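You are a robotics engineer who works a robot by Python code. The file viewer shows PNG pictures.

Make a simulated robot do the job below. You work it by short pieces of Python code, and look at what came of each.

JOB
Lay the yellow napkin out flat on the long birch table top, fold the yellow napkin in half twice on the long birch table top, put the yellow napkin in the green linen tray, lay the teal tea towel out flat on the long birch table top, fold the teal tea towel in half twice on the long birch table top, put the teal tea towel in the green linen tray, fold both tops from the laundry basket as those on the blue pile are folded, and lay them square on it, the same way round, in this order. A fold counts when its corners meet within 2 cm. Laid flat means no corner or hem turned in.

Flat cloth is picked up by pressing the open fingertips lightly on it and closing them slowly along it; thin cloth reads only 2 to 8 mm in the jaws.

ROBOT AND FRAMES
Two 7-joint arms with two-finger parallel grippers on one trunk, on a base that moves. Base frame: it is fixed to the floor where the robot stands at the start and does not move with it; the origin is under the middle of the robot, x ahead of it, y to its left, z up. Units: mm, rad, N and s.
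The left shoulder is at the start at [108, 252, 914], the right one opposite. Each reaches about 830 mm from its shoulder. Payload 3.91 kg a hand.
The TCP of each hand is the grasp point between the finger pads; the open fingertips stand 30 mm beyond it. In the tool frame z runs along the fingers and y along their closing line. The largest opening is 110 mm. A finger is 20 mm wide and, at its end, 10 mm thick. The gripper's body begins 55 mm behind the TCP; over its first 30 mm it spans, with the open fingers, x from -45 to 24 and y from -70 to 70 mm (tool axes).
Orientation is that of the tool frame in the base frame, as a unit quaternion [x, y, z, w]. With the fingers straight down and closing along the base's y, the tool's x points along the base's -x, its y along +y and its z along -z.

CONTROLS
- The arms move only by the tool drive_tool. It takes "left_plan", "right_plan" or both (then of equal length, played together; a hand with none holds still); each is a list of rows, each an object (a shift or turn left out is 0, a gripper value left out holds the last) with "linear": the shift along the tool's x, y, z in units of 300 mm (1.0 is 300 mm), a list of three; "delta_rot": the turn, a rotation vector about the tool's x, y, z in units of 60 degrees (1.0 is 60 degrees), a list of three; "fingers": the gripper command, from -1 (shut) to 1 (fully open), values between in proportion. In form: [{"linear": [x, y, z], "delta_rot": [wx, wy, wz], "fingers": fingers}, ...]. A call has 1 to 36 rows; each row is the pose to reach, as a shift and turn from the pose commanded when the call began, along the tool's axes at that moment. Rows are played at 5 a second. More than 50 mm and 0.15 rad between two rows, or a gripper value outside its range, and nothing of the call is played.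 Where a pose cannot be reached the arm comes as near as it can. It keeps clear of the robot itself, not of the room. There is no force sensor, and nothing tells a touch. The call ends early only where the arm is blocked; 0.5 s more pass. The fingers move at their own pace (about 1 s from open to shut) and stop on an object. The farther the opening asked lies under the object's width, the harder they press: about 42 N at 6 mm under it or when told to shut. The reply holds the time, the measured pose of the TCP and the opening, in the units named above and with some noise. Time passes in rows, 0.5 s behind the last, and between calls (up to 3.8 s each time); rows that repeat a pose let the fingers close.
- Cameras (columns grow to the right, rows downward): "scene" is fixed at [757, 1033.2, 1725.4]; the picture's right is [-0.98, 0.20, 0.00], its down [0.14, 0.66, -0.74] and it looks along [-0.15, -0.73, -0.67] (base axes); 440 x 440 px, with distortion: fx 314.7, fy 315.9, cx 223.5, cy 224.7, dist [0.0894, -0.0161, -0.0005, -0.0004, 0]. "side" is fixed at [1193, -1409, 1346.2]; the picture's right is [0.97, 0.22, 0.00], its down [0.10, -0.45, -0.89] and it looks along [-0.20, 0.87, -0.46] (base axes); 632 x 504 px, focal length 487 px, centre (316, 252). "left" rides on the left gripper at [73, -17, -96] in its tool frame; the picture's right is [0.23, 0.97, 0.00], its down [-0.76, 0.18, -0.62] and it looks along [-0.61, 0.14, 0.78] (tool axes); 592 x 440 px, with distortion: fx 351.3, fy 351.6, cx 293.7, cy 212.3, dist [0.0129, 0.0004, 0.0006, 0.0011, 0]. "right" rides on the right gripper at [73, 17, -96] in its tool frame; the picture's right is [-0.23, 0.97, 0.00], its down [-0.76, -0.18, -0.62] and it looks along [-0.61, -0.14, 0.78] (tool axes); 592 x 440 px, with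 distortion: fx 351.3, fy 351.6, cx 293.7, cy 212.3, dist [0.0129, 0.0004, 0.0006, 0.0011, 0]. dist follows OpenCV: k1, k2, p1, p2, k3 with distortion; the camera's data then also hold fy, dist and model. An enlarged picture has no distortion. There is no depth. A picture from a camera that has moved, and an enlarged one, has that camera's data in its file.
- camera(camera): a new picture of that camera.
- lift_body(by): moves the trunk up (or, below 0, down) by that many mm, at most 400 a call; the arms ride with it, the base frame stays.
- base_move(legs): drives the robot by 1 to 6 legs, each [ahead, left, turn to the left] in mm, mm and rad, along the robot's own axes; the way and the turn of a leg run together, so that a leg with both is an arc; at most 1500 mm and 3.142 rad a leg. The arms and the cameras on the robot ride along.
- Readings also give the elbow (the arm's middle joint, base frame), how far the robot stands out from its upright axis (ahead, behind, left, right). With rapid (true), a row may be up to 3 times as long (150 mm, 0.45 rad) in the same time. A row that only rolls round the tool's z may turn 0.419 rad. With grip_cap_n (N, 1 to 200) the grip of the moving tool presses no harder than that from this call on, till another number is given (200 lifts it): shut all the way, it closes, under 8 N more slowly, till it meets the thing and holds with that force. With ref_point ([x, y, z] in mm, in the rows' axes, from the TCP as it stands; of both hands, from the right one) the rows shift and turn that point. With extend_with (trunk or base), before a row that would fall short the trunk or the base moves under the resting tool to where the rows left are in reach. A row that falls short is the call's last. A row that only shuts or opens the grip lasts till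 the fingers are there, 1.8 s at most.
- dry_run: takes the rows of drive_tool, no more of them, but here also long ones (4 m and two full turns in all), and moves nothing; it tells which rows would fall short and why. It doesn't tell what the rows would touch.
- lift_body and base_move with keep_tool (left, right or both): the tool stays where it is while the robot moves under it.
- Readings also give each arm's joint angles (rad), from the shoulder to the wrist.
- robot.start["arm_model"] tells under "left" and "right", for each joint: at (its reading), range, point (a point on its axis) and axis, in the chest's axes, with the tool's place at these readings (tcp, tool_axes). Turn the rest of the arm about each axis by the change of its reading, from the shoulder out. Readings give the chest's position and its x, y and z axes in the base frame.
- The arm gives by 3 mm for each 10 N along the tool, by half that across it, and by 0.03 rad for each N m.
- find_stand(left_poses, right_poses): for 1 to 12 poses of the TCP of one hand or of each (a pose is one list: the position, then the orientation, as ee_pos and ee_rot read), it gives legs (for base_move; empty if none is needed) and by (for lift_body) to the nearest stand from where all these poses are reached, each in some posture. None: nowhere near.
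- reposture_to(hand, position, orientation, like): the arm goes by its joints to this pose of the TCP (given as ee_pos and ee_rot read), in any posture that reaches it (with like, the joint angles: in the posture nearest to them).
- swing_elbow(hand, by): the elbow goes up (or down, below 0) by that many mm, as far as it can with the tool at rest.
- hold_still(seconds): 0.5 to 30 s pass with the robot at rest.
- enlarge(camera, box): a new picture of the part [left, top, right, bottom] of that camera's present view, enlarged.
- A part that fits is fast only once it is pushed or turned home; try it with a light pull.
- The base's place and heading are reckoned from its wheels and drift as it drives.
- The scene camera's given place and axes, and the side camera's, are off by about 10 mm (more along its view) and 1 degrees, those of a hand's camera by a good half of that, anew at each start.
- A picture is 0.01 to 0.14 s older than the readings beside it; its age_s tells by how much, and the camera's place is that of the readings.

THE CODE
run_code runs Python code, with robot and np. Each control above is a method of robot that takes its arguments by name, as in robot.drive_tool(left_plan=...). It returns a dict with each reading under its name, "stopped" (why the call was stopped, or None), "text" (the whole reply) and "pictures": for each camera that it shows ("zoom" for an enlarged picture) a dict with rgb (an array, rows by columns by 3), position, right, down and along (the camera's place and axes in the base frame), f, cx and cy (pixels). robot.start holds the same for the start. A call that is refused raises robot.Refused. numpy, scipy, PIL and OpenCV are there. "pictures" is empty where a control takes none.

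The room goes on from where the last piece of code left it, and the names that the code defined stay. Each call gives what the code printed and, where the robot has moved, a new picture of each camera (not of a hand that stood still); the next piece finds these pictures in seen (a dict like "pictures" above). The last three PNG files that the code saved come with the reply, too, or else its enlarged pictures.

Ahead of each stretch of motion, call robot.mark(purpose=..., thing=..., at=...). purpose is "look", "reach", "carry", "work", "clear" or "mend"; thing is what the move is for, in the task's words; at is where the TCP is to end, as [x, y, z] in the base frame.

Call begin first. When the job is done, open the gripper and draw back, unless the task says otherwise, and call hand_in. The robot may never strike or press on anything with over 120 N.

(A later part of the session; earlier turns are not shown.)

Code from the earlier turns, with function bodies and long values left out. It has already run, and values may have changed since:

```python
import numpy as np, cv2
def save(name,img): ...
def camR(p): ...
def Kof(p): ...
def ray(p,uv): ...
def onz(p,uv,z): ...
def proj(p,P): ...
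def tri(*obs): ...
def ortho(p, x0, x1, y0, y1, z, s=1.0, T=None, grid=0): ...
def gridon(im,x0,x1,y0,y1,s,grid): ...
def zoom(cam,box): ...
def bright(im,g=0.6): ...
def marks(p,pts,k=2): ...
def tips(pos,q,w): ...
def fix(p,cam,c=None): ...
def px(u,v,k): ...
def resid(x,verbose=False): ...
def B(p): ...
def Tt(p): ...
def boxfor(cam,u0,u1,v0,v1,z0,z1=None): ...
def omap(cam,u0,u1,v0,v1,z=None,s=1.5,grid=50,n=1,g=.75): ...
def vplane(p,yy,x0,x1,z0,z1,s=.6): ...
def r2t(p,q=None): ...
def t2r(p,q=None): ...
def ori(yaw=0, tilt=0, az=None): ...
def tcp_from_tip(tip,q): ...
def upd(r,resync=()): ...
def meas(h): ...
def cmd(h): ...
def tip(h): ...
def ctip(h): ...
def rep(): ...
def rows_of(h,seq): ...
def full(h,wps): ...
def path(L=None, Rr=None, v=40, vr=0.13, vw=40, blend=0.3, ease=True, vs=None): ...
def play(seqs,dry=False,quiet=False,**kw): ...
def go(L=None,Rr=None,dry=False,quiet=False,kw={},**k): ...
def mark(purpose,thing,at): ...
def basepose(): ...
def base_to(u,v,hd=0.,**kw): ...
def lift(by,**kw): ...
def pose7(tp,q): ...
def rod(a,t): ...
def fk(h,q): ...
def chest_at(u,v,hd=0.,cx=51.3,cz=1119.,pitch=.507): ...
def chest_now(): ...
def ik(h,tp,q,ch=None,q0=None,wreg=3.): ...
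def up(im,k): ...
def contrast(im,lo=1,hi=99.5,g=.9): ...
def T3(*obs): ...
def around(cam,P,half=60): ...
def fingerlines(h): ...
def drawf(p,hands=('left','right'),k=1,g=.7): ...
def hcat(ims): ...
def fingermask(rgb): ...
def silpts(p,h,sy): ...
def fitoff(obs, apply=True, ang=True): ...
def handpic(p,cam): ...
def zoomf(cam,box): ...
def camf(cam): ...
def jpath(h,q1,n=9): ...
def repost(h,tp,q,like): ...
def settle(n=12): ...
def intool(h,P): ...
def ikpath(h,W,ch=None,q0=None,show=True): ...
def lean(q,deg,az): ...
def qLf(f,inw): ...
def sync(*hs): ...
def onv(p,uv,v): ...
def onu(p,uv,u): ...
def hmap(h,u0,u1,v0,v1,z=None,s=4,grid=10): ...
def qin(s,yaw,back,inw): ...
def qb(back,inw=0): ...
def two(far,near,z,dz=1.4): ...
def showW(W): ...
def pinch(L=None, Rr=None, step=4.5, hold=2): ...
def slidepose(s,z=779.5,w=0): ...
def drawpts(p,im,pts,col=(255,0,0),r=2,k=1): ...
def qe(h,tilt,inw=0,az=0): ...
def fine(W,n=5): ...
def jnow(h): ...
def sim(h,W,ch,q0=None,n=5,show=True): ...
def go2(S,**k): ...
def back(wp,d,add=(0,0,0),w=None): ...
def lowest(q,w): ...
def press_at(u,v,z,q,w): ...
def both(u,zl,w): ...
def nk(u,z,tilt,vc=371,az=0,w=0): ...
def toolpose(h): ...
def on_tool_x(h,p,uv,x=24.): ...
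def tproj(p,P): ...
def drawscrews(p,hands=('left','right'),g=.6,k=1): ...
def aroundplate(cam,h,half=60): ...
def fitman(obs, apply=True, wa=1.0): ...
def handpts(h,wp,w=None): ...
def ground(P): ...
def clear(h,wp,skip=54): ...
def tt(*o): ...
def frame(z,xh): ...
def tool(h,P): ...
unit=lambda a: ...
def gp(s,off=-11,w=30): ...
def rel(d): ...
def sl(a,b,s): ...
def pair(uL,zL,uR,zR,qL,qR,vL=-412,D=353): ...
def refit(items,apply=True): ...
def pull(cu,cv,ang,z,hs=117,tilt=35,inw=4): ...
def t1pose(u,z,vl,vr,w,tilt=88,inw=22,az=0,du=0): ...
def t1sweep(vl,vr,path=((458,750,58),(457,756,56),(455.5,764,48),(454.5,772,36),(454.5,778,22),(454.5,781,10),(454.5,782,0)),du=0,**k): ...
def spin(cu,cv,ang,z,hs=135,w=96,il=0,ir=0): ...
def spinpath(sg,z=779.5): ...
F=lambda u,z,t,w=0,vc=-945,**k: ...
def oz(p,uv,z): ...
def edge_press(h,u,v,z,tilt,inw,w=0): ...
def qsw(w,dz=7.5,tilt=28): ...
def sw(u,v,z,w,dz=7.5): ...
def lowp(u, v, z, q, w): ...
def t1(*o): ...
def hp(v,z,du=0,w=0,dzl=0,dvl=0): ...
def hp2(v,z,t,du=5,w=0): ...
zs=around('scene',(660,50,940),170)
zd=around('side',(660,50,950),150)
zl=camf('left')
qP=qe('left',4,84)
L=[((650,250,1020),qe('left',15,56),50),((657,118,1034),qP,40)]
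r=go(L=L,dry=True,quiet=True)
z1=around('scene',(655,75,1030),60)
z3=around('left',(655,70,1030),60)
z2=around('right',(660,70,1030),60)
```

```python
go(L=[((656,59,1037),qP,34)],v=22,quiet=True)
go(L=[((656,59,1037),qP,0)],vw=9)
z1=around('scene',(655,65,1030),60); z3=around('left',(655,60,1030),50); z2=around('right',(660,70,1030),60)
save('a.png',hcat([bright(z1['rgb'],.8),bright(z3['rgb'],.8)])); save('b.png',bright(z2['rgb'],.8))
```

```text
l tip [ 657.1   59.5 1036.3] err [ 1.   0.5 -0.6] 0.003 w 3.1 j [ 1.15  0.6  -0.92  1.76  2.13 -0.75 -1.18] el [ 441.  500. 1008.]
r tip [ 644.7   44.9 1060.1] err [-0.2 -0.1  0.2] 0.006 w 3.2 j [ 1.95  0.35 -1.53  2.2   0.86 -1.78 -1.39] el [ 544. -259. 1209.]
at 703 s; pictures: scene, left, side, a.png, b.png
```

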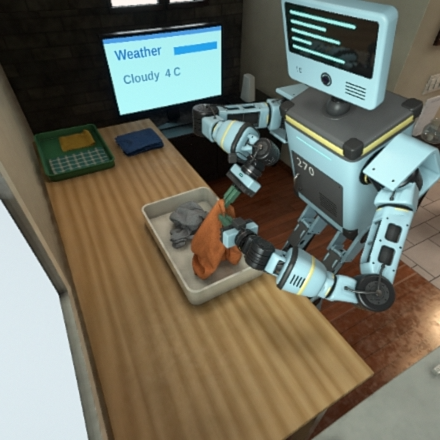

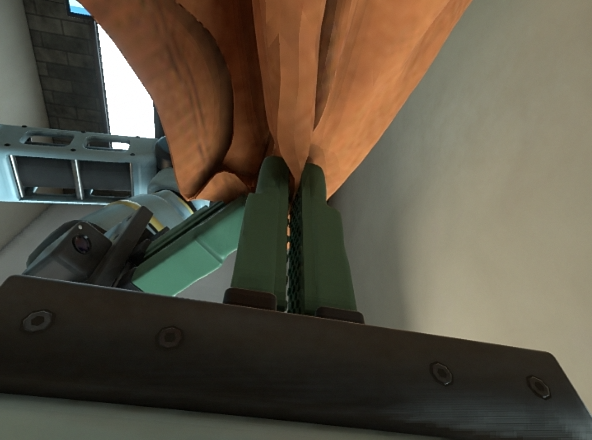

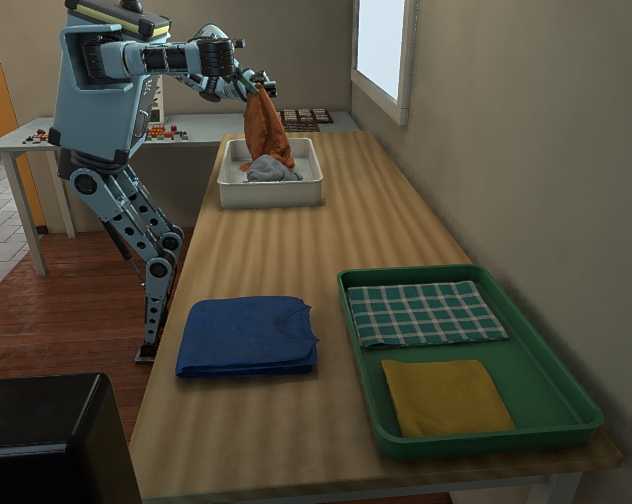

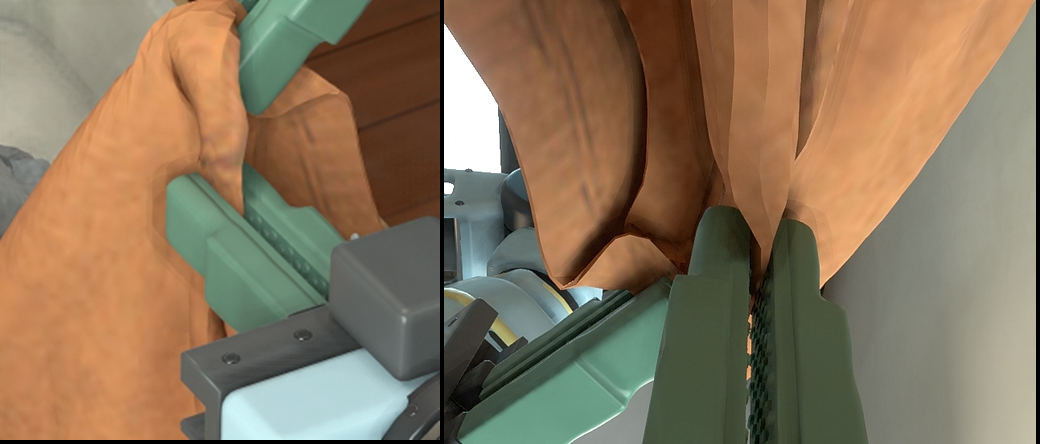

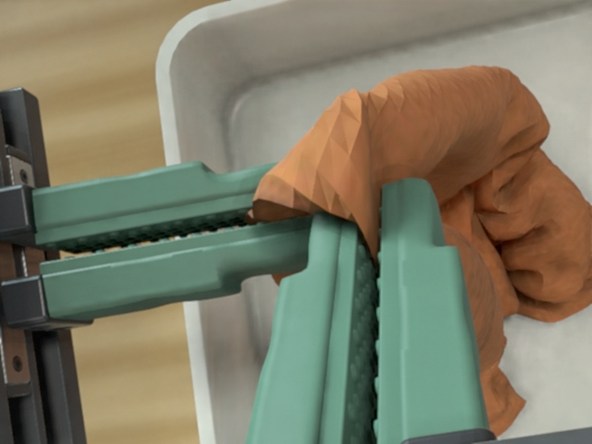

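```python
tR,qR0=toolpose('right'); cR=(ctip('right'),qR0,0)
Rr=[(cR[0],qR0,15),back(cR,40,(0,-8,0),18),((610,-70,1075),lean(ori(150),40,30),40),((630,-140,1020),qe('right',20,45),55),((645,-120,990),qe('right',8,70),60)]
L=[((656,59,1037),qP,0),((656,61,1040),qP,0),((660,110,1110),qe('left',20,50),0),((655,130,1220),qe('left',38,15),0),((650,125,1310),qe('left',52,-5),0)]
r=go(L=L,Rr=Rr,dry=True,quiet=True)
e,res=sim('left',[(w[0],w[1]) for w in L],chest_now()); e,res=sim('right',[(w[0],w[1]) for w in Rr],chest_now())
```

```text
dry 22 rows: every row is in reach
l [ 656   59 1037] [ 1.15  0.6  -0.93  1.75  2.13 -0.75 -1.18] 0.0 [ 443.  497. 1008.]
l [ 656.   61. 1040.] [ 1.15  0.6  -0.92  1.76  2.14 -0.75 -1.18] 0.0 [ 443.  498. 1009.]
l [ 660.  110. 1110.] [ 1.43  0.63 -0.8   2.01  1.47 -1.22 -0.55] 0.0 [ 482.  508. 1082.]
l [ 655.  130. 1220.] [ 1.83  0.34 -0.81  2.05  1.11 -1.96 -0.29] 0.0 [ 544.  421. 1188.]
l [ 650.  125. 1310.] [ 2.4   0.29 -1.25  1.9   1.22 -1.96 -0.08] 0.0 [ 509.  399. 1354.]
r [ 645.   45. 1060.] [ 1.95  0.34 -1.53  2.19  0.86 -1.78 -1.39] 0.0 [ 545. -259. 1207.]
r [ 617.   37. 1088.] [ 2.    0.35 -1.47  2.28  0.96 -1.86 -1.34] 0.0 [ 544. -260. 1225.]
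r [ 610.  -70. 1075.] [ 1.94  1.01 -1.4   2.46  1.15 -1.27 -1.1 ] 0.0 [ 424. -440. 1206.]
r [ 630. -140. 1020.] [ 1.78  1.31 -1.51  2.08  1.99 -0.8  -1.16] 0.0 [ 336. -488. 1182.]
r [ 645. -120.  990.] [ 1.63  1.16 -1.59  1.74  2.74 -0.88 -1.78] 0.0 [ 374. -468. 1150.]
at 703 s; pictures: scene, side
```

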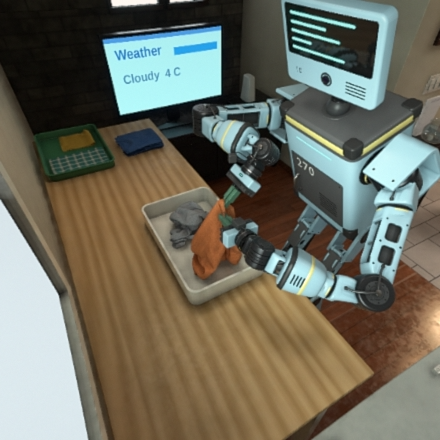

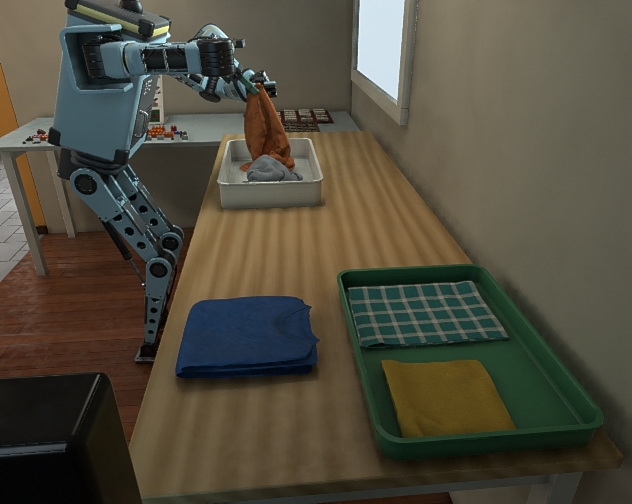

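```python
mark('carry','orange top',(650,105,1340))
Rr=[(cR[0],qR0,15),back(cR,40,(0,-8,0),18),((615,-60,1075),lean(ori(150),40,30),40),((630,-110,1030),qe('right',25,35),55),((635,-110,1005),qe('right',20,50),60)]
L=[((656,59,1037),qP,0),((656,61,1040),qP,0),((660,105,1110),qe('left',20,50),0),((655,115,1220),qe('left',40,15),0),((650,105,1310),qe('left',56,-5),0)]
r=go(L=L,Rr=Rr,dry=True,quiet=True)
if 'every row' in r['text']: go(L=L,Rr=Rr)
```

```text
dry 20 rows: every row is in reach
l tip [ 650.2  105.3 1310.3] err [0.2 0.3 0.3] 0.002 w 2.7 j [ 2.56  0.28 -1.44  1.92  1.28 -1.8   0.03] el [ 483.  395. 1394.]
r tip [ 633.5 -110.8 1004.5] err [-1.7 -0.8 -0.5] 0.007 w 60.1 j [ 1.41  1.23 -1.17  2.06  1.94 -0.8  -1.16] el [ 351. -478. 1141.]
at 708 s; pictures: scene, right, left, side
```

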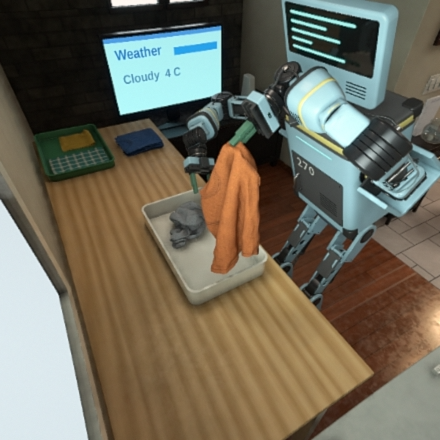

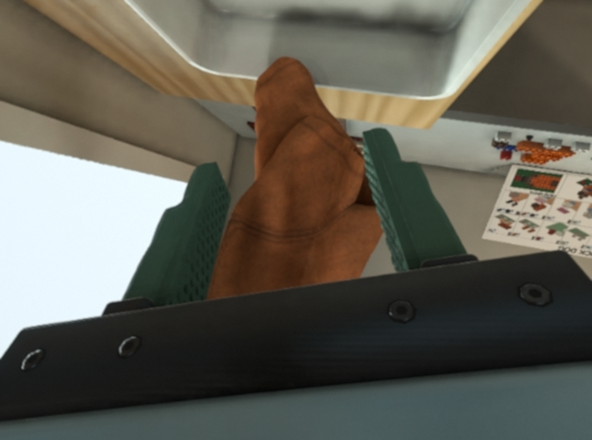

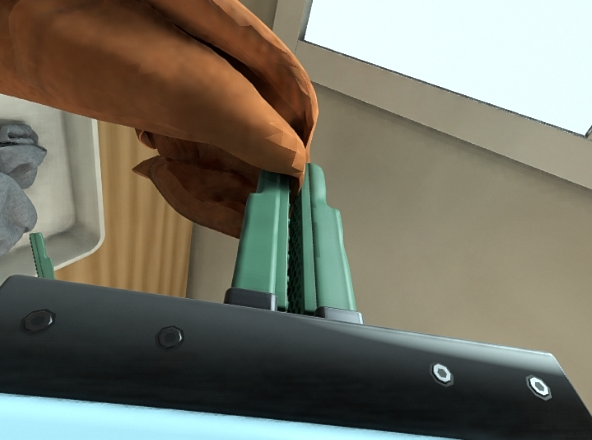

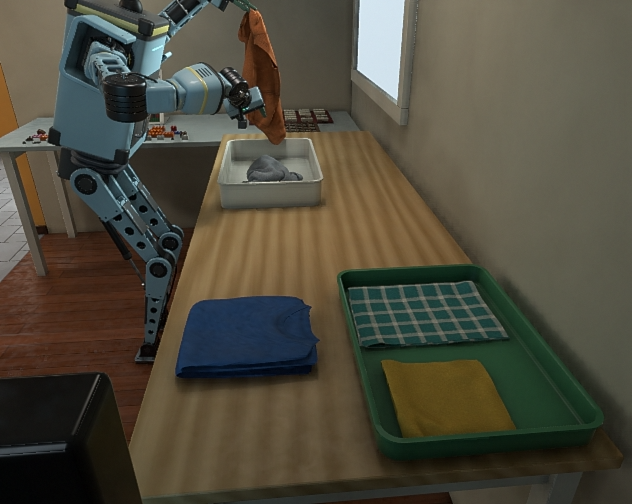

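```python
zs=around('scene',(650,90,1080),260); zd=around('side',(650,90,1080),270); zr=camf('right')
save('a.png',up(bright(zs['rgb'],.8),2)); save('b.png',up(bright(zd['rgb'],.8),2)); save('c.png',up(bright(zr['rgb'],.8),2))
```

```text
at 709 s; pictures: a.png, b.png, c.png
```

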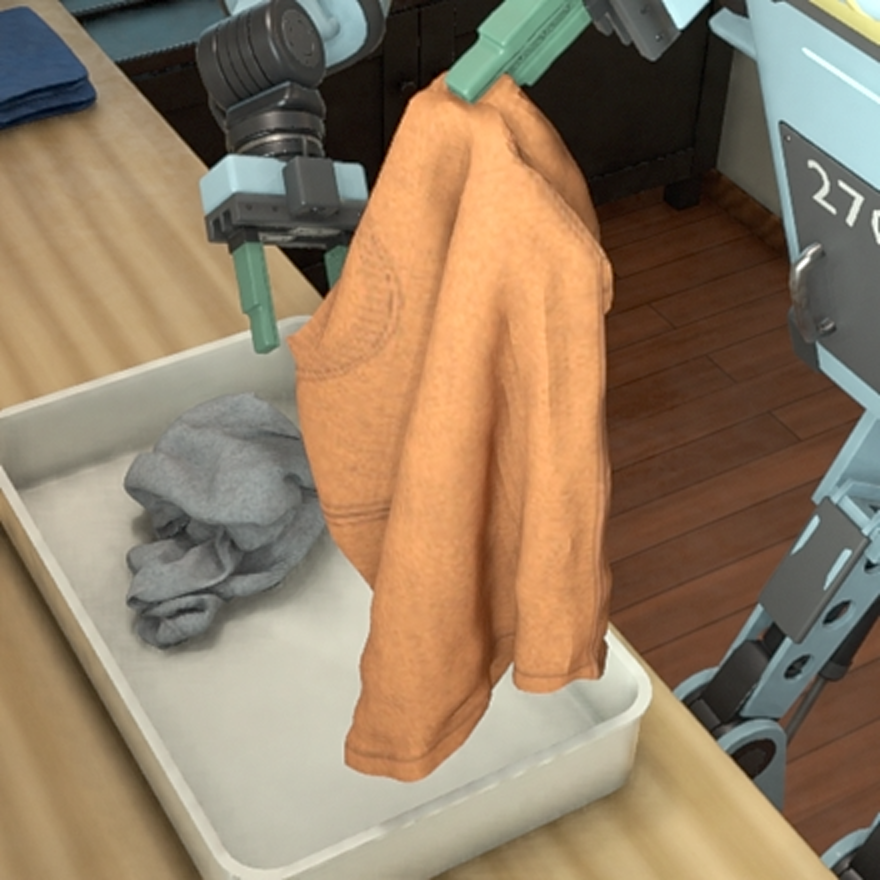

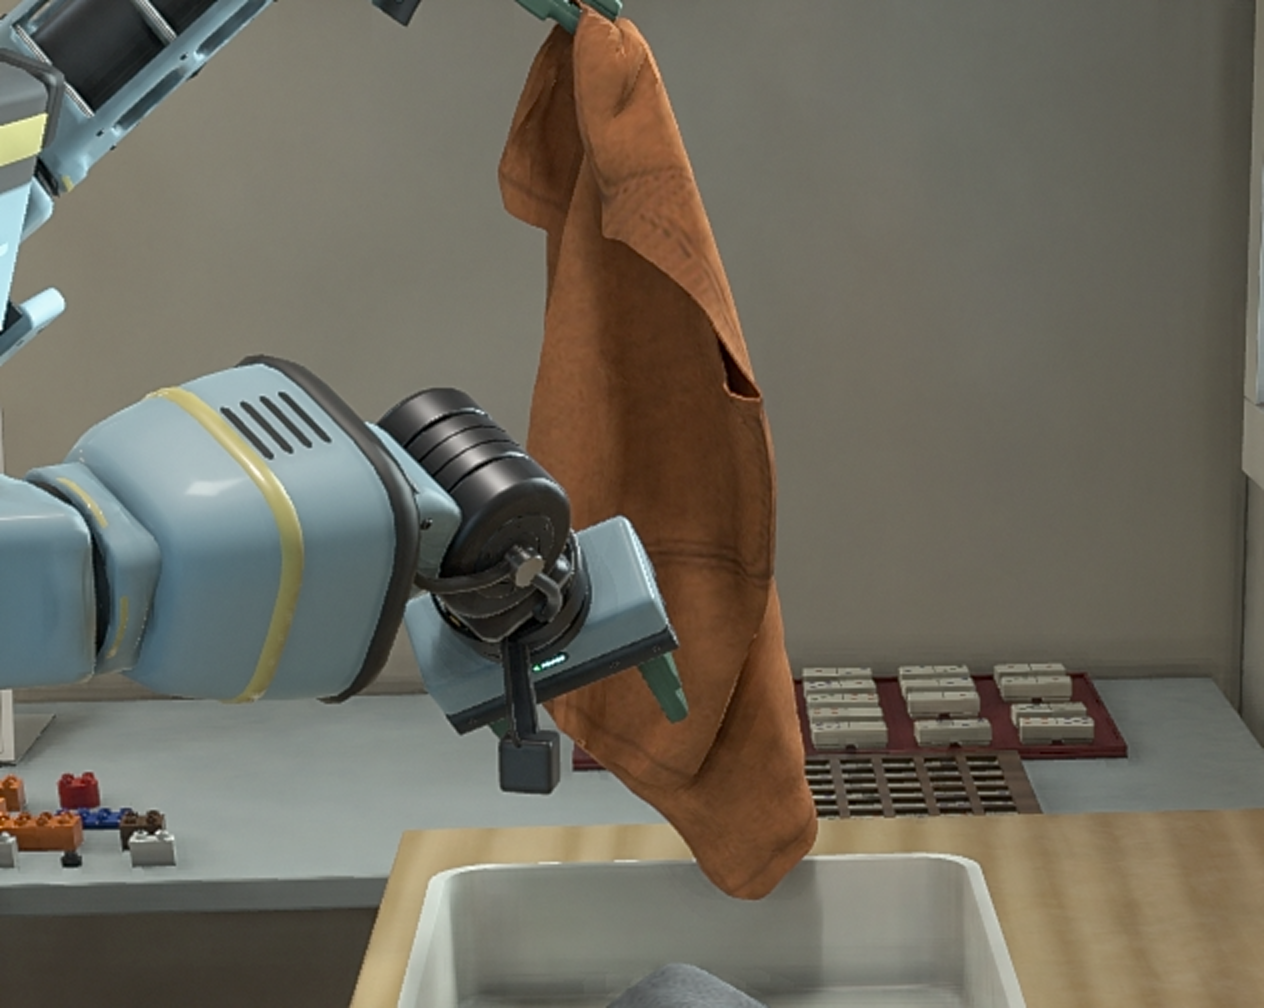

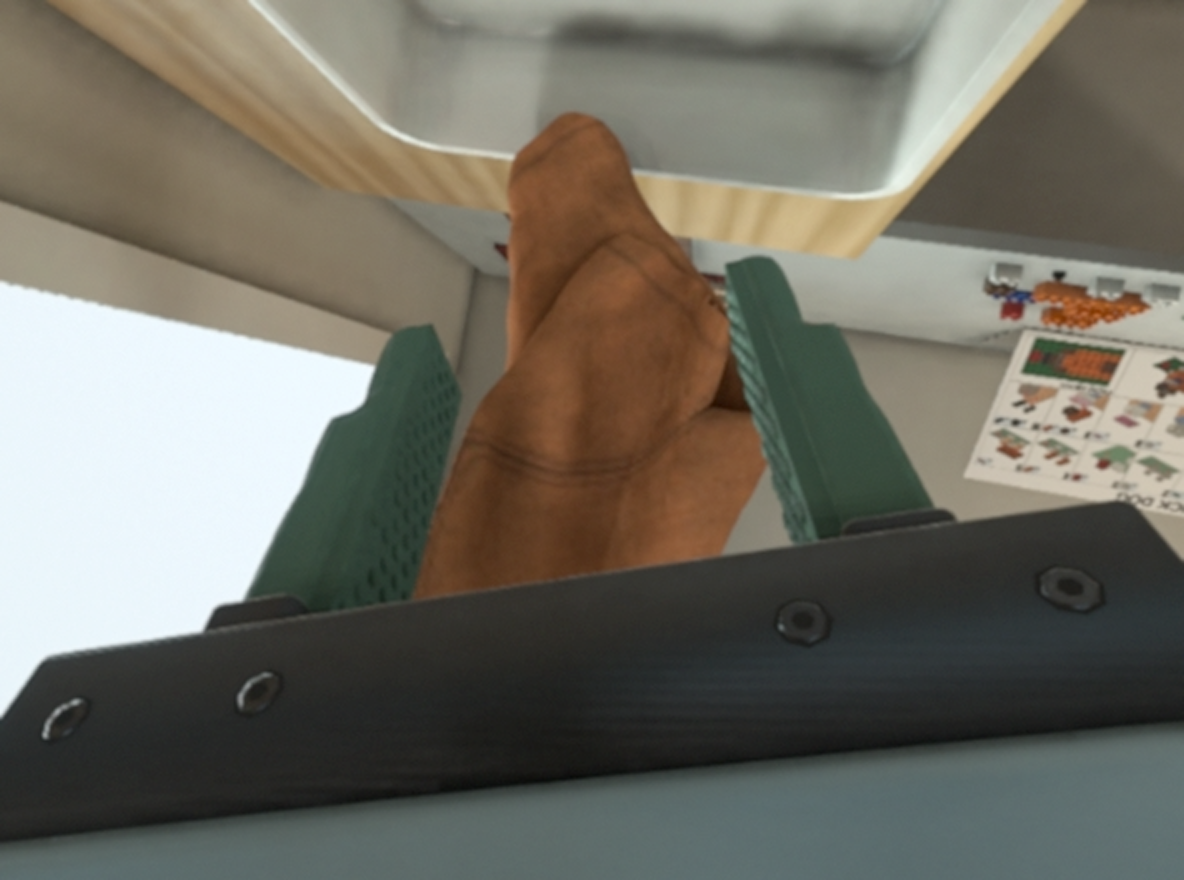

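```python
print('Qtip',tt((zs,290,340),(zd,758,398)))
print('Qsh',tt((zs,326,513),(zd,770,582)),tt((zd,770,582),(zr,466,437)))
print('low',tt((zs,412,780),(zd,755,898),(zr,578,113)))
print('cuffQ top',tt((zd,695,785),(zr,615,235)))
print('seam mid',tt((zd,690,552),(zr,560,472)),'underarm',tt((zd,560,560),(zr,712,405)))
z1=around('side',(690,60,1030),90); z2=around('scene',(690,60,1050),100)
save('a.png',hcat([bright(z1['rgb'],.7),bright(z2['rgb'],.9)]))
```

```text
Qtip (array([ 717.9,   34. , 1139.7]), array([0.3, 0.3]))
Qsh (array([ 720.8,   77.1, 1041.1]), array([0.9, 0.9])) (array([ 720.9,   81.8, 1041.1]), array([1.5, 1.5]))
low (array([704.5, 144.4, 850.2]), array([5.9, 3.1, 3.3]))
cuffQ top (array([675.5, 157.8, 912.9]), array([1.1, 1.1]))
seam mid (array([ 677.5,  115.3, 1052.2]), array([2.3, 2.3])) underarm (array([594.9, 472.9, 988.3]), array([1.8, 1.8]))
at 709 s; pictures: a.png
```

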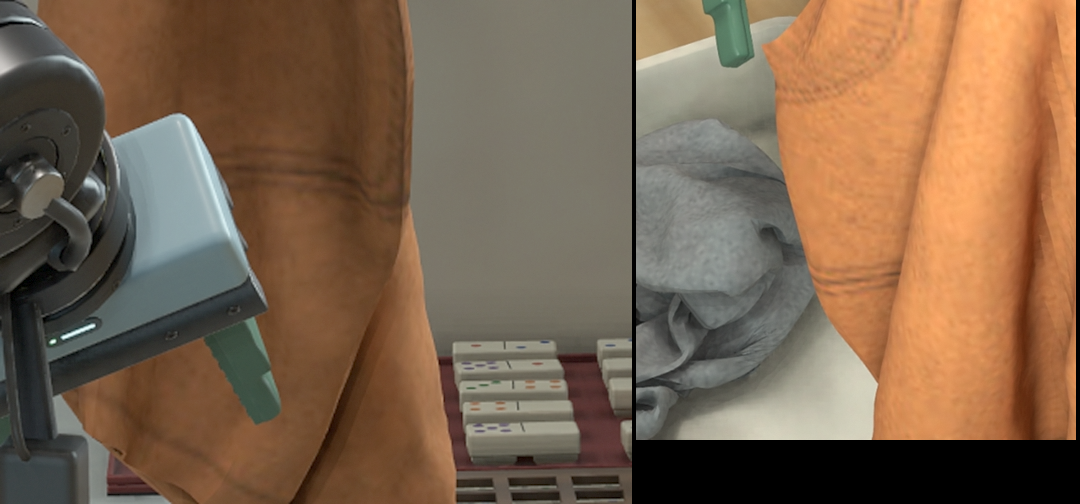

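```python
mark('reach','orange top',(680,10,1035))
L=[((645,125,1310),qe('left',56,-5,-48),0)]
Rr=[((670,-55,1032),qe('right',6,78),60)]
r=go(L=L,Rr=Rr,dry=True,quiet=True)
if 'every row' in r['text']: go(L=L,Rr=Rr,vr=0.09)
```

```text
dry 8 rows: every row is in reach
l tip [ 646.3  126.3 1310.5] err [1.2 1.2 0.4] 0.005 w 2.7 j [ 2.31  0.72 -1.21  2.06  1.48 -1.22 -0.85] el [ 469.  527. 1302.]
r tip [ 669.6  -54.9 1032.4] err [-0.4  0.1  0.3] 0.004 w 60.1 j [ 1.26  0.96 -1.02  1.7   2.5  -0.94 -1.48] el [ 399. -429. 1079.]
at 712 s; pictures: scene, right, left, side
```

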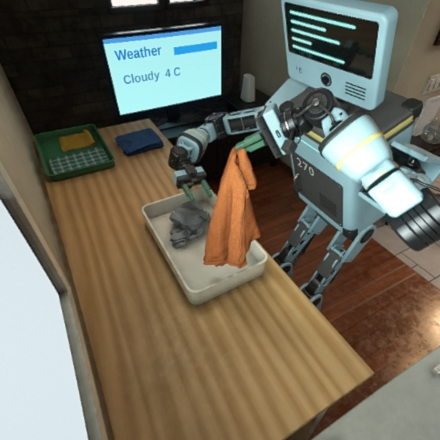

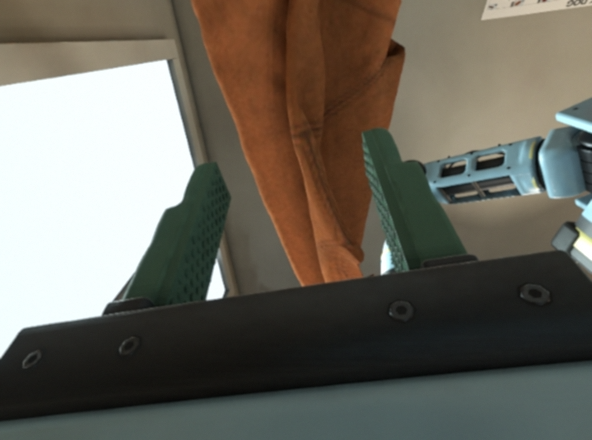

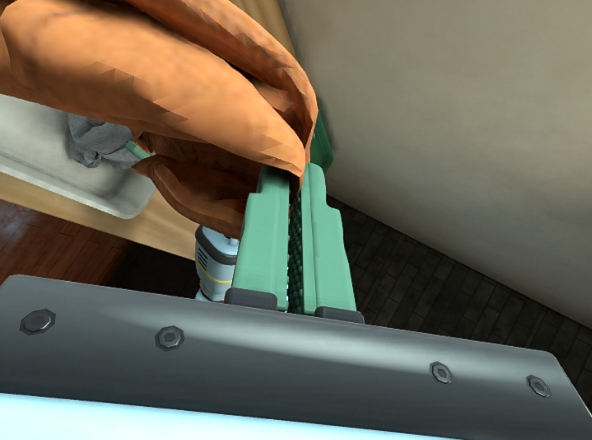

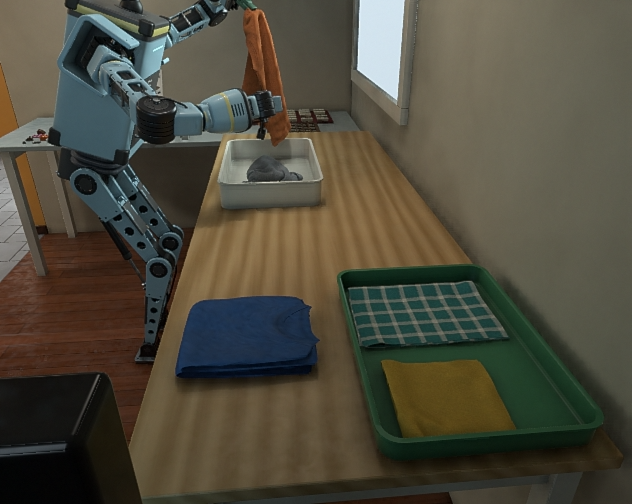

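```python
zs=around('scene',(670,70,1060),130); zd=around('side',(670,70,1060),150); zr=camf('right')
save('a.png',up(bright(zs['rgb'],.9),2)); save('b.png',up(bright(zd['rgb'],.7),2)); save('c.png',up(bright(zr['rgb'],.7),2))
```

```text
at 713 s; pictures: a.png, b.png, c.png
```

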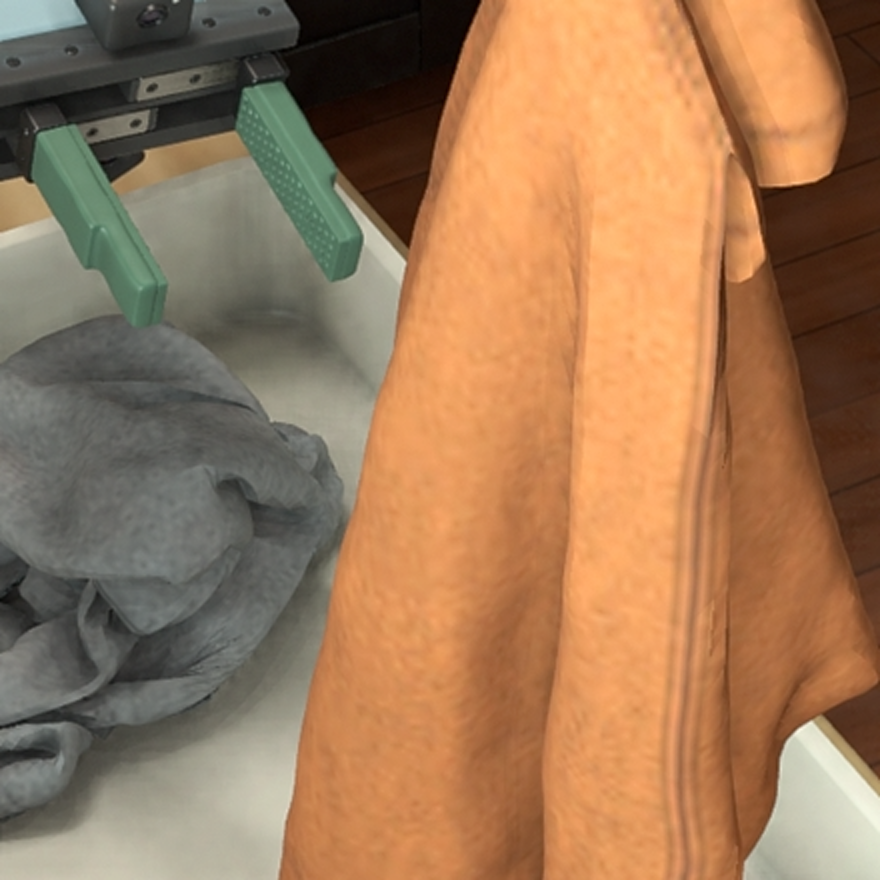

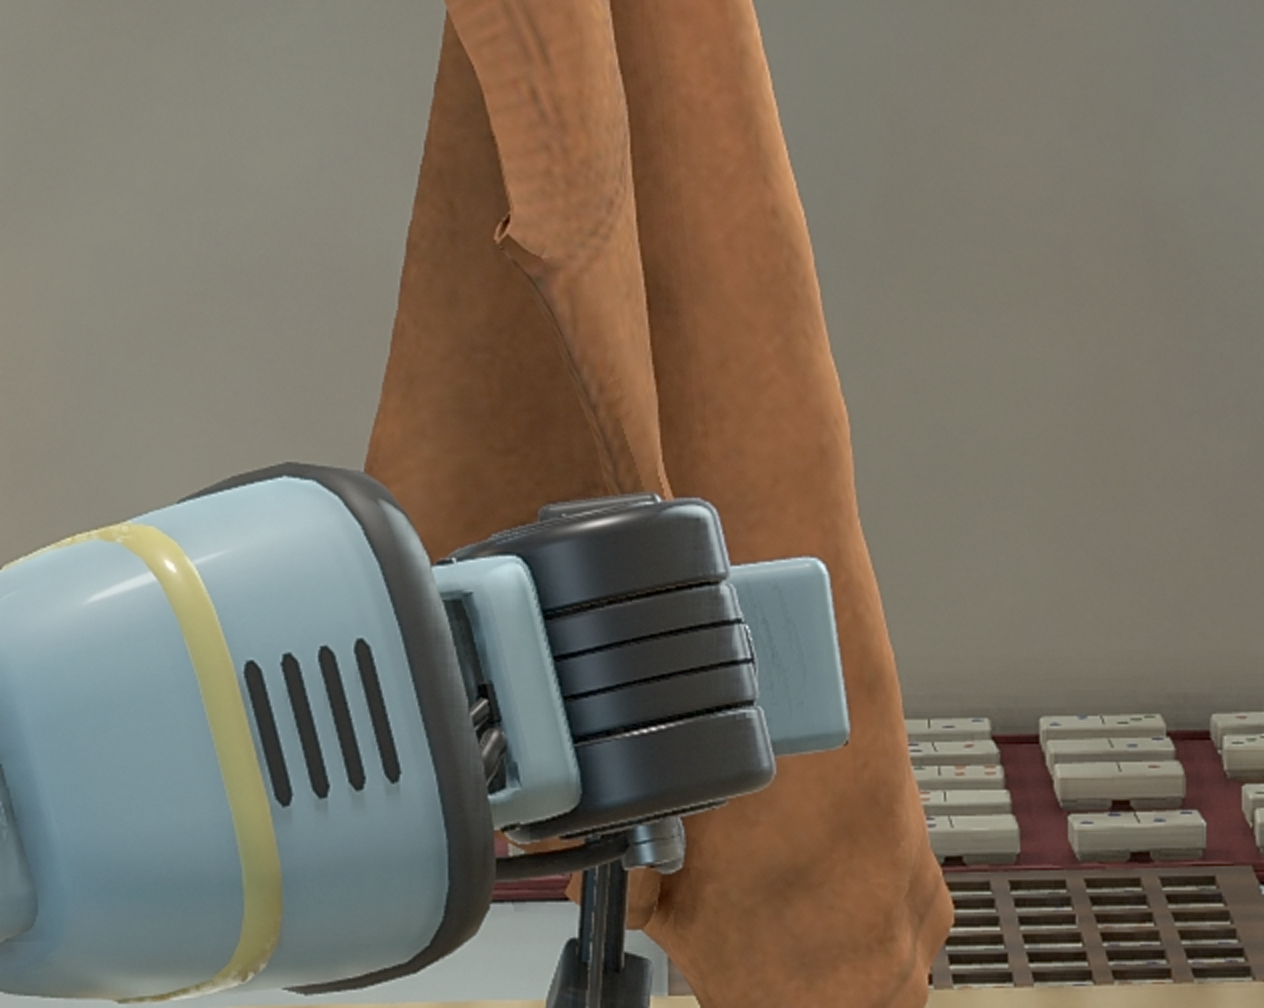

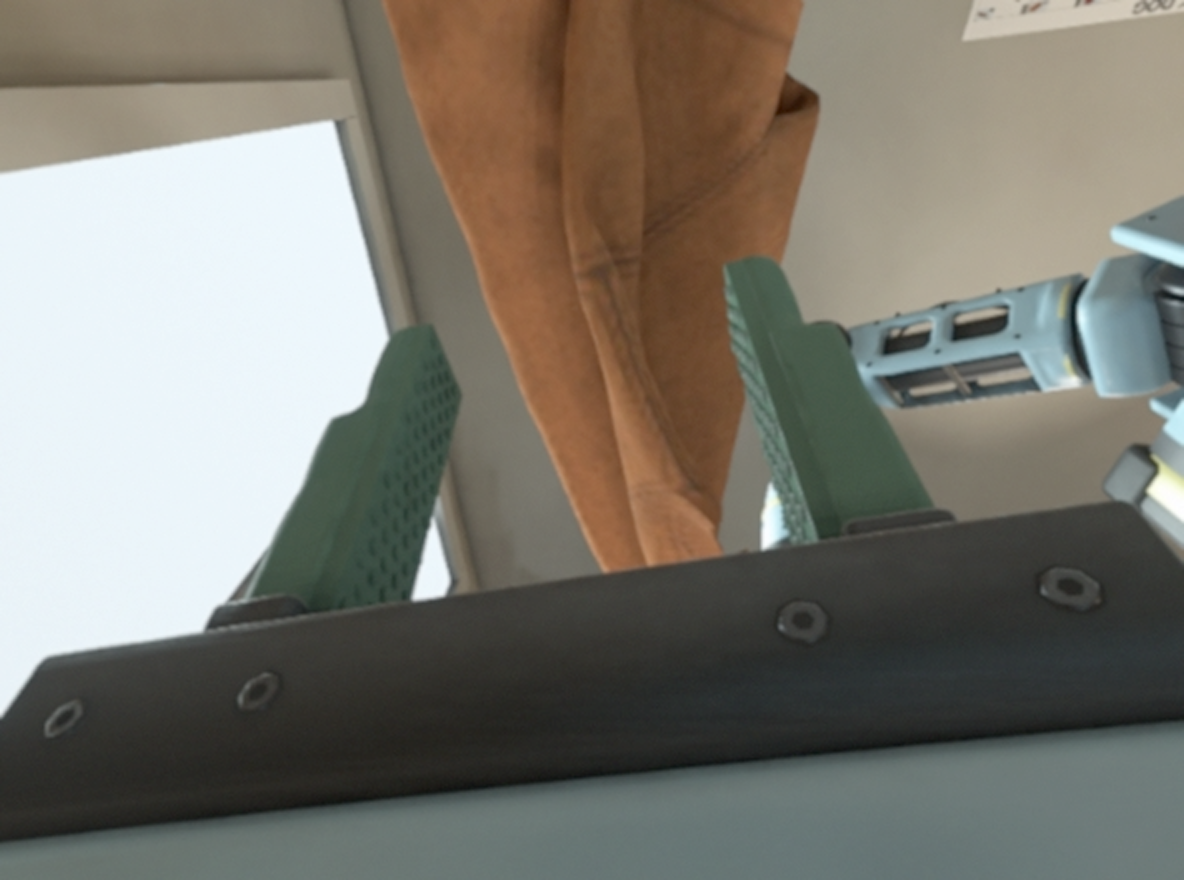

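```python
print(oz(zr,(605/2,265/2),1041),onv(zr,(605/2,265/2),55),tt((zd,500,238),(zr,712,522)))
```

```text
[ 667.9   42.4 1041. ] [ 668.6   55.  1044.1] (array([ 636.9,   29.2, 1140.3]), array([0.2, 0.2]))
at 713 s; pictures: none, as the robot has not moved
```

```python
qQ=qe('right',3,82)
go(Rr=[((668,20,1034),qQ,48),((668,66,1033),qQ,42)],v=30)
zr=around('right',(668,55,1035),45); zs=around('scene',(668,55,1035),70); zl=around('left',(668,55,1035),70)
save('a.png',hcat([bright(zr['rgb'],.7),bright(zl['rgb'],.7)])); save('b.png',bright(zs['rgb'],.9))
```

```text
l tip [ 644.7  127.6 1310.1] err [-0.4  2.5  0.1] 0.005 w 2.7 j [ 2.31  0.72 -1.21  2.07  1.48 -1.22 -0.85] el [ 469.  527. 1302.]
r tip [ 671.5   64.7 1033.5] err [ 3.5 -1.2  0.5] 0.004 w 41.5 j [ 1.32  0.72 -1.13  1.71  2.4  -0.71 -1.34] el [ 453. -371. 1055.]
at 715 s; pictures: scene, right, side, a.png, b.png
```

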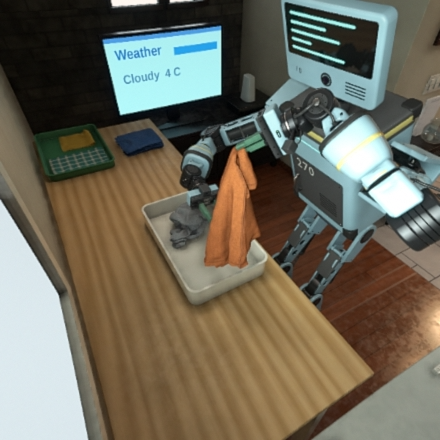

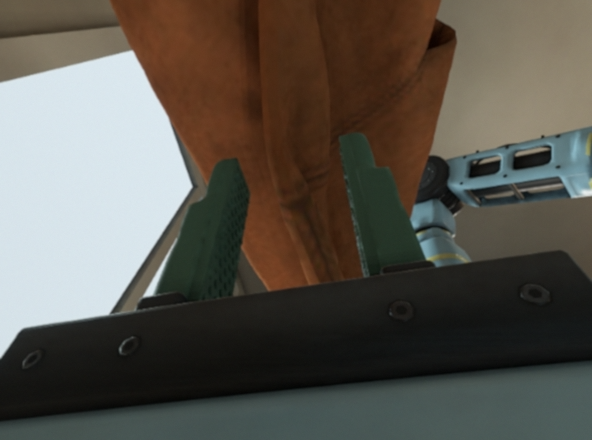

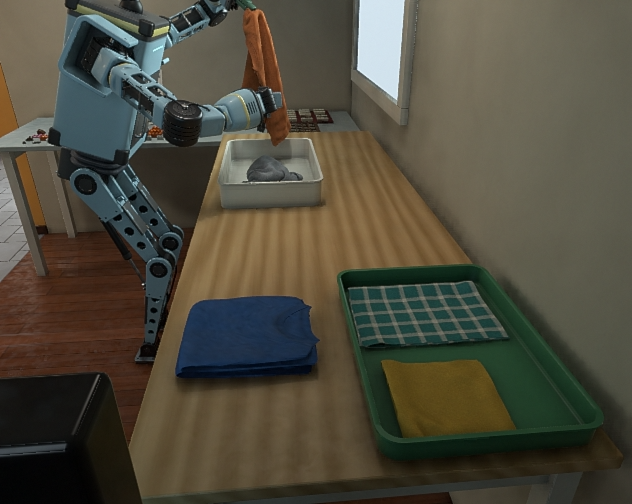

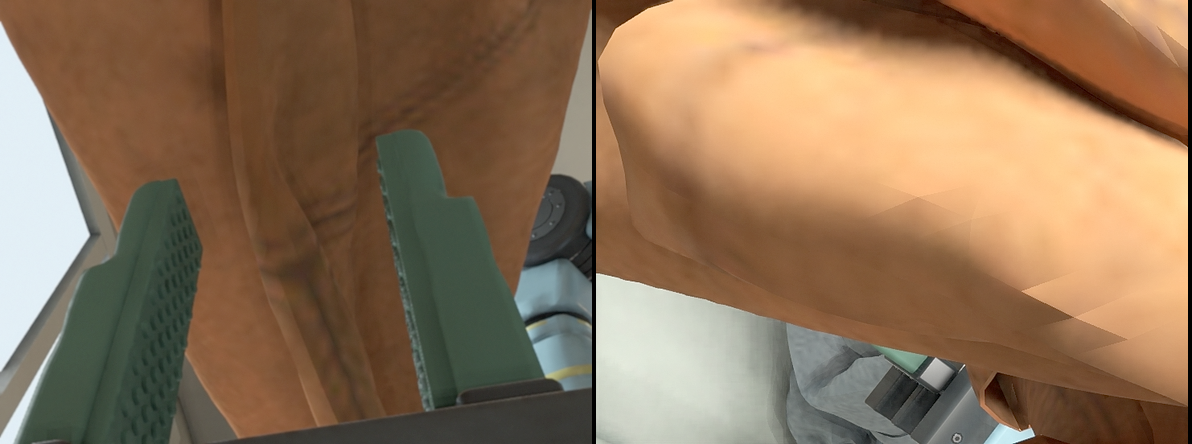

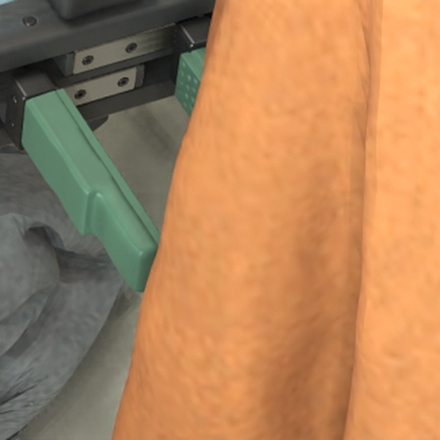

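```python
for v in (42,50,55,60,65): print(onv(zr,(290,258),v), 1041+(v-42.4)*3.1/12.6)
```

```text
[ 669.1   42.  1036.2] 1040.9015873015874
[ 670.1   50.  1040.5] 1042.8698412698413
[ 670.7   55.  1043.1] 1044.1
[ 671.3   60.  1045.7] 1045.3301587301587
[ 671.9   65.  1048.4] 1046.5603174603175
at 715 s; pictures: none, as the robot has not moved
```

```python
go(Rr=[((667,80,1036),qQ,32)],v=16,quiet=True)
go(Rr=[((667,80,1036),qQ,0)],vw=9)
zr=around('right',(668,65,1035),45)
save('a.png',bright(zr['rgb'],.7))
```

```text
l tip [ 644.6  127.5 1310. ] err [-0.5  2.3 -0. ] 0.005 w 2.7 j [ 2.31  0.72 -1.21  2.07  1.48 -1.22 -0.85] el [ 469.  527. 1302.]
r tip [ 669.4   79.6 1036. ] err [ 2.2 -0.3  0.1] 0.008 w 2.4 j [ 1.33  0.69 -1.15  1.72  2.37 -0.68 -1.31] el [ 456. -364. 1053.]
at 717 s; pictures: scene, right, side, a.png
```

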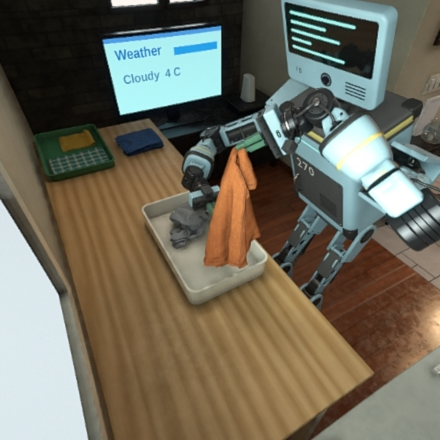

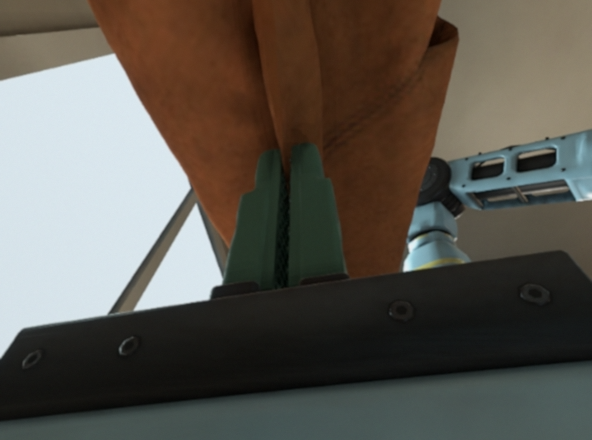

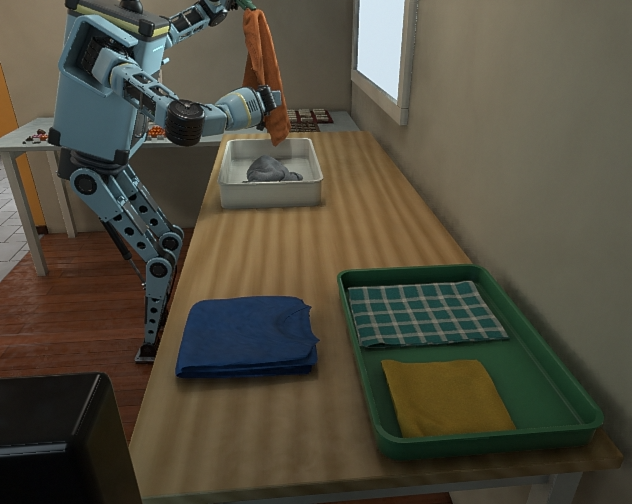

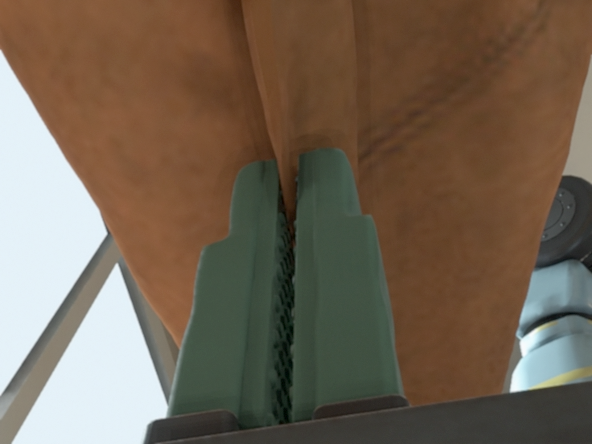

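```python
mark('carry','orange top',(650,-64,1350))
L=[((646,140,1311),qe('left',55,2,-38),0),((648,162,1312),qe('left',54,10,-26),0),((650,195,1316),qe('left',53,18,-12),0),((650,214,1320),qe('left',52,25,0),0)]
Rr=[((665,35,1058),qe('right',10,74),0),((660,-13,1102),qe('right',20,62),0),((655,-57,1208),qe('right',36,42),0),((650,-62,1320),qe('right',52,25),0)]
print([round(float(np.linalg.norm(np.array(a[0])-np.array(b[0])))) for a,b in zip(L,Rr)])
r=go(L=L,Rr=Rr,dry=True,quiet=True)
if 'every row' in r['text']: go(L=L,Rr=Rr,v=30)
```

```text
[275, 274, 274, 276]
dry 12 rows: every row is in reach
l tip [ 650.2  215.  1321.4] err [0.3 1.  1.5] 0.005 w 2.7 j [ 2.37  0.9  -1.21  2.12  1.51 -1.31 -0.44] el [ 425.  573. 1299.]
r tip [ 649.2  -61.2 1320. ] err [-0.9  0.8 -0. ] 0.006 w 2.4 j [ 2.38  0.92 -1.23  2.12  1.51 -1.29 -0.44] el [ 421. -424. 1304.]
at 721 s; pictures: scene, right, left, side
```

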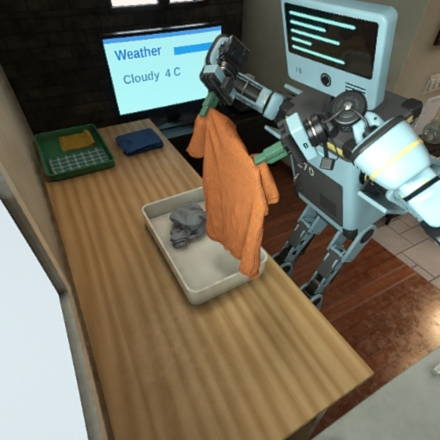

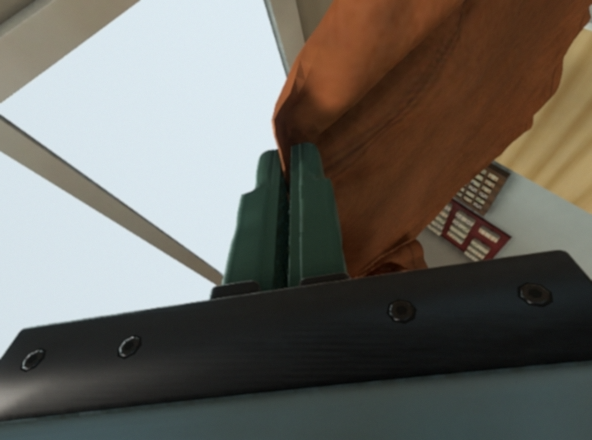

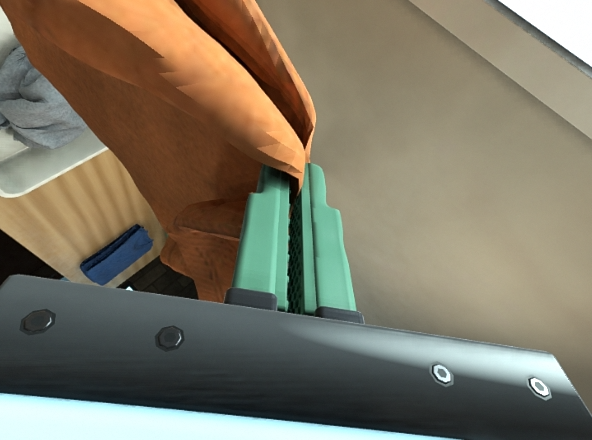

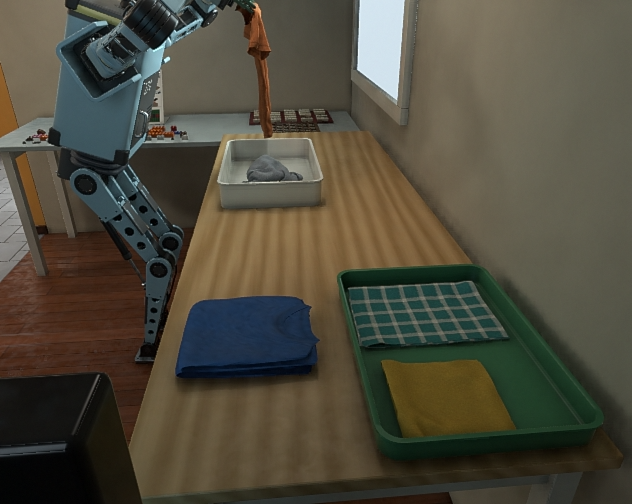

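```python
zs=around('scene',(650,76,1110),260); zd=around('side',(650,76,1090),270)
save('a.png',up(bright(zs['rgb'],.9),2)); save('b.png',bright(zd['rgb'],.7))
```

```text
at 722 s; pictures: a.png, b.png
```

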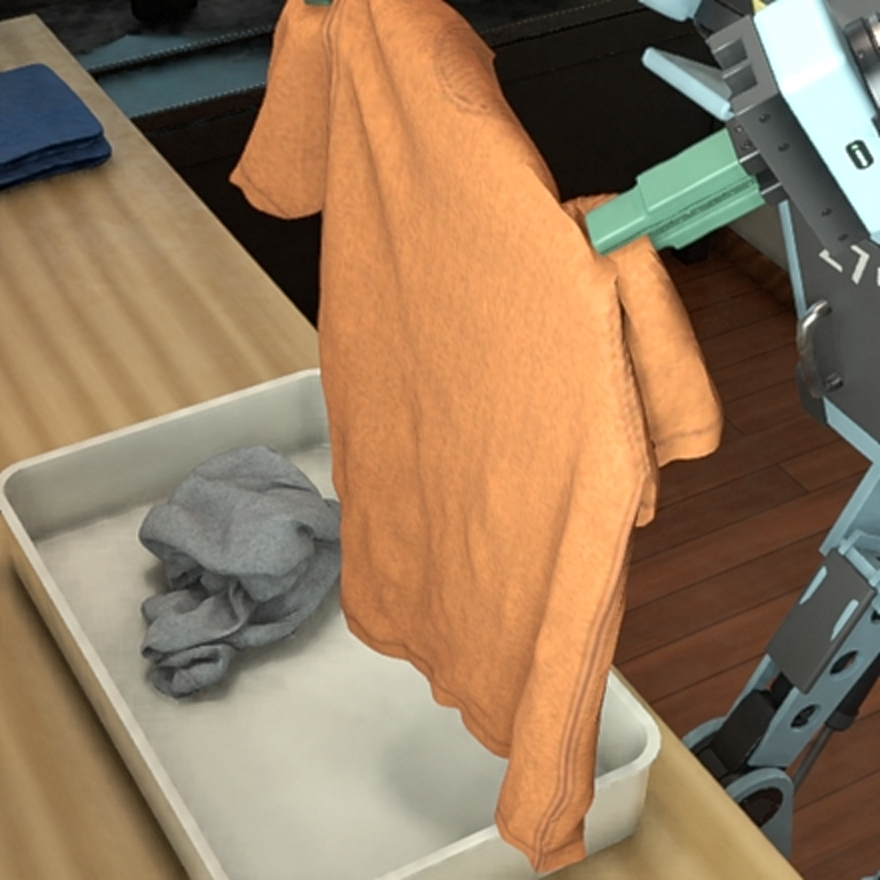

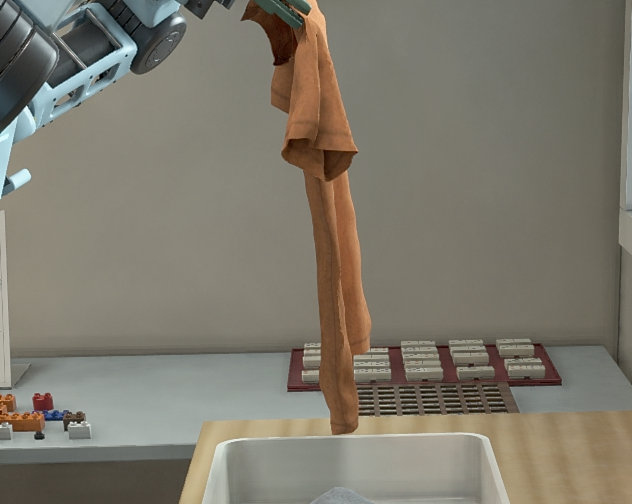

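```python
print('hemL',t1((zs,270,436),(zd,362,353)),'hemR',t1((zs,172,306),(zd,340,433)))
print('underarm L',[np.round(onu(zs,(322,240),u)) for u in (660,670,680)])
z1=around('scene',(650,76,1300),150); z2=camf('left'); z3=camf('right')
save('a.png',up(bright(z1['rgb'],.9),2)); z4=around('side',(650,-60,1240),110); save('b.png',up(bright(z4['rgb'],.7),2))
```

```text
hemL (array([693.9, 269.3, 943.6]), array([1.6, 1.6])) hemR (array([672.4,  -3.8, 912.7]), array([6.1, 6.1]))
underarm L [array([ 660.,  279., 1231.]), array([ 670.,  291., 1244.]), array([ 680.,  304., 1257.])]
at 722 s; pictures: a.png, b.png
```

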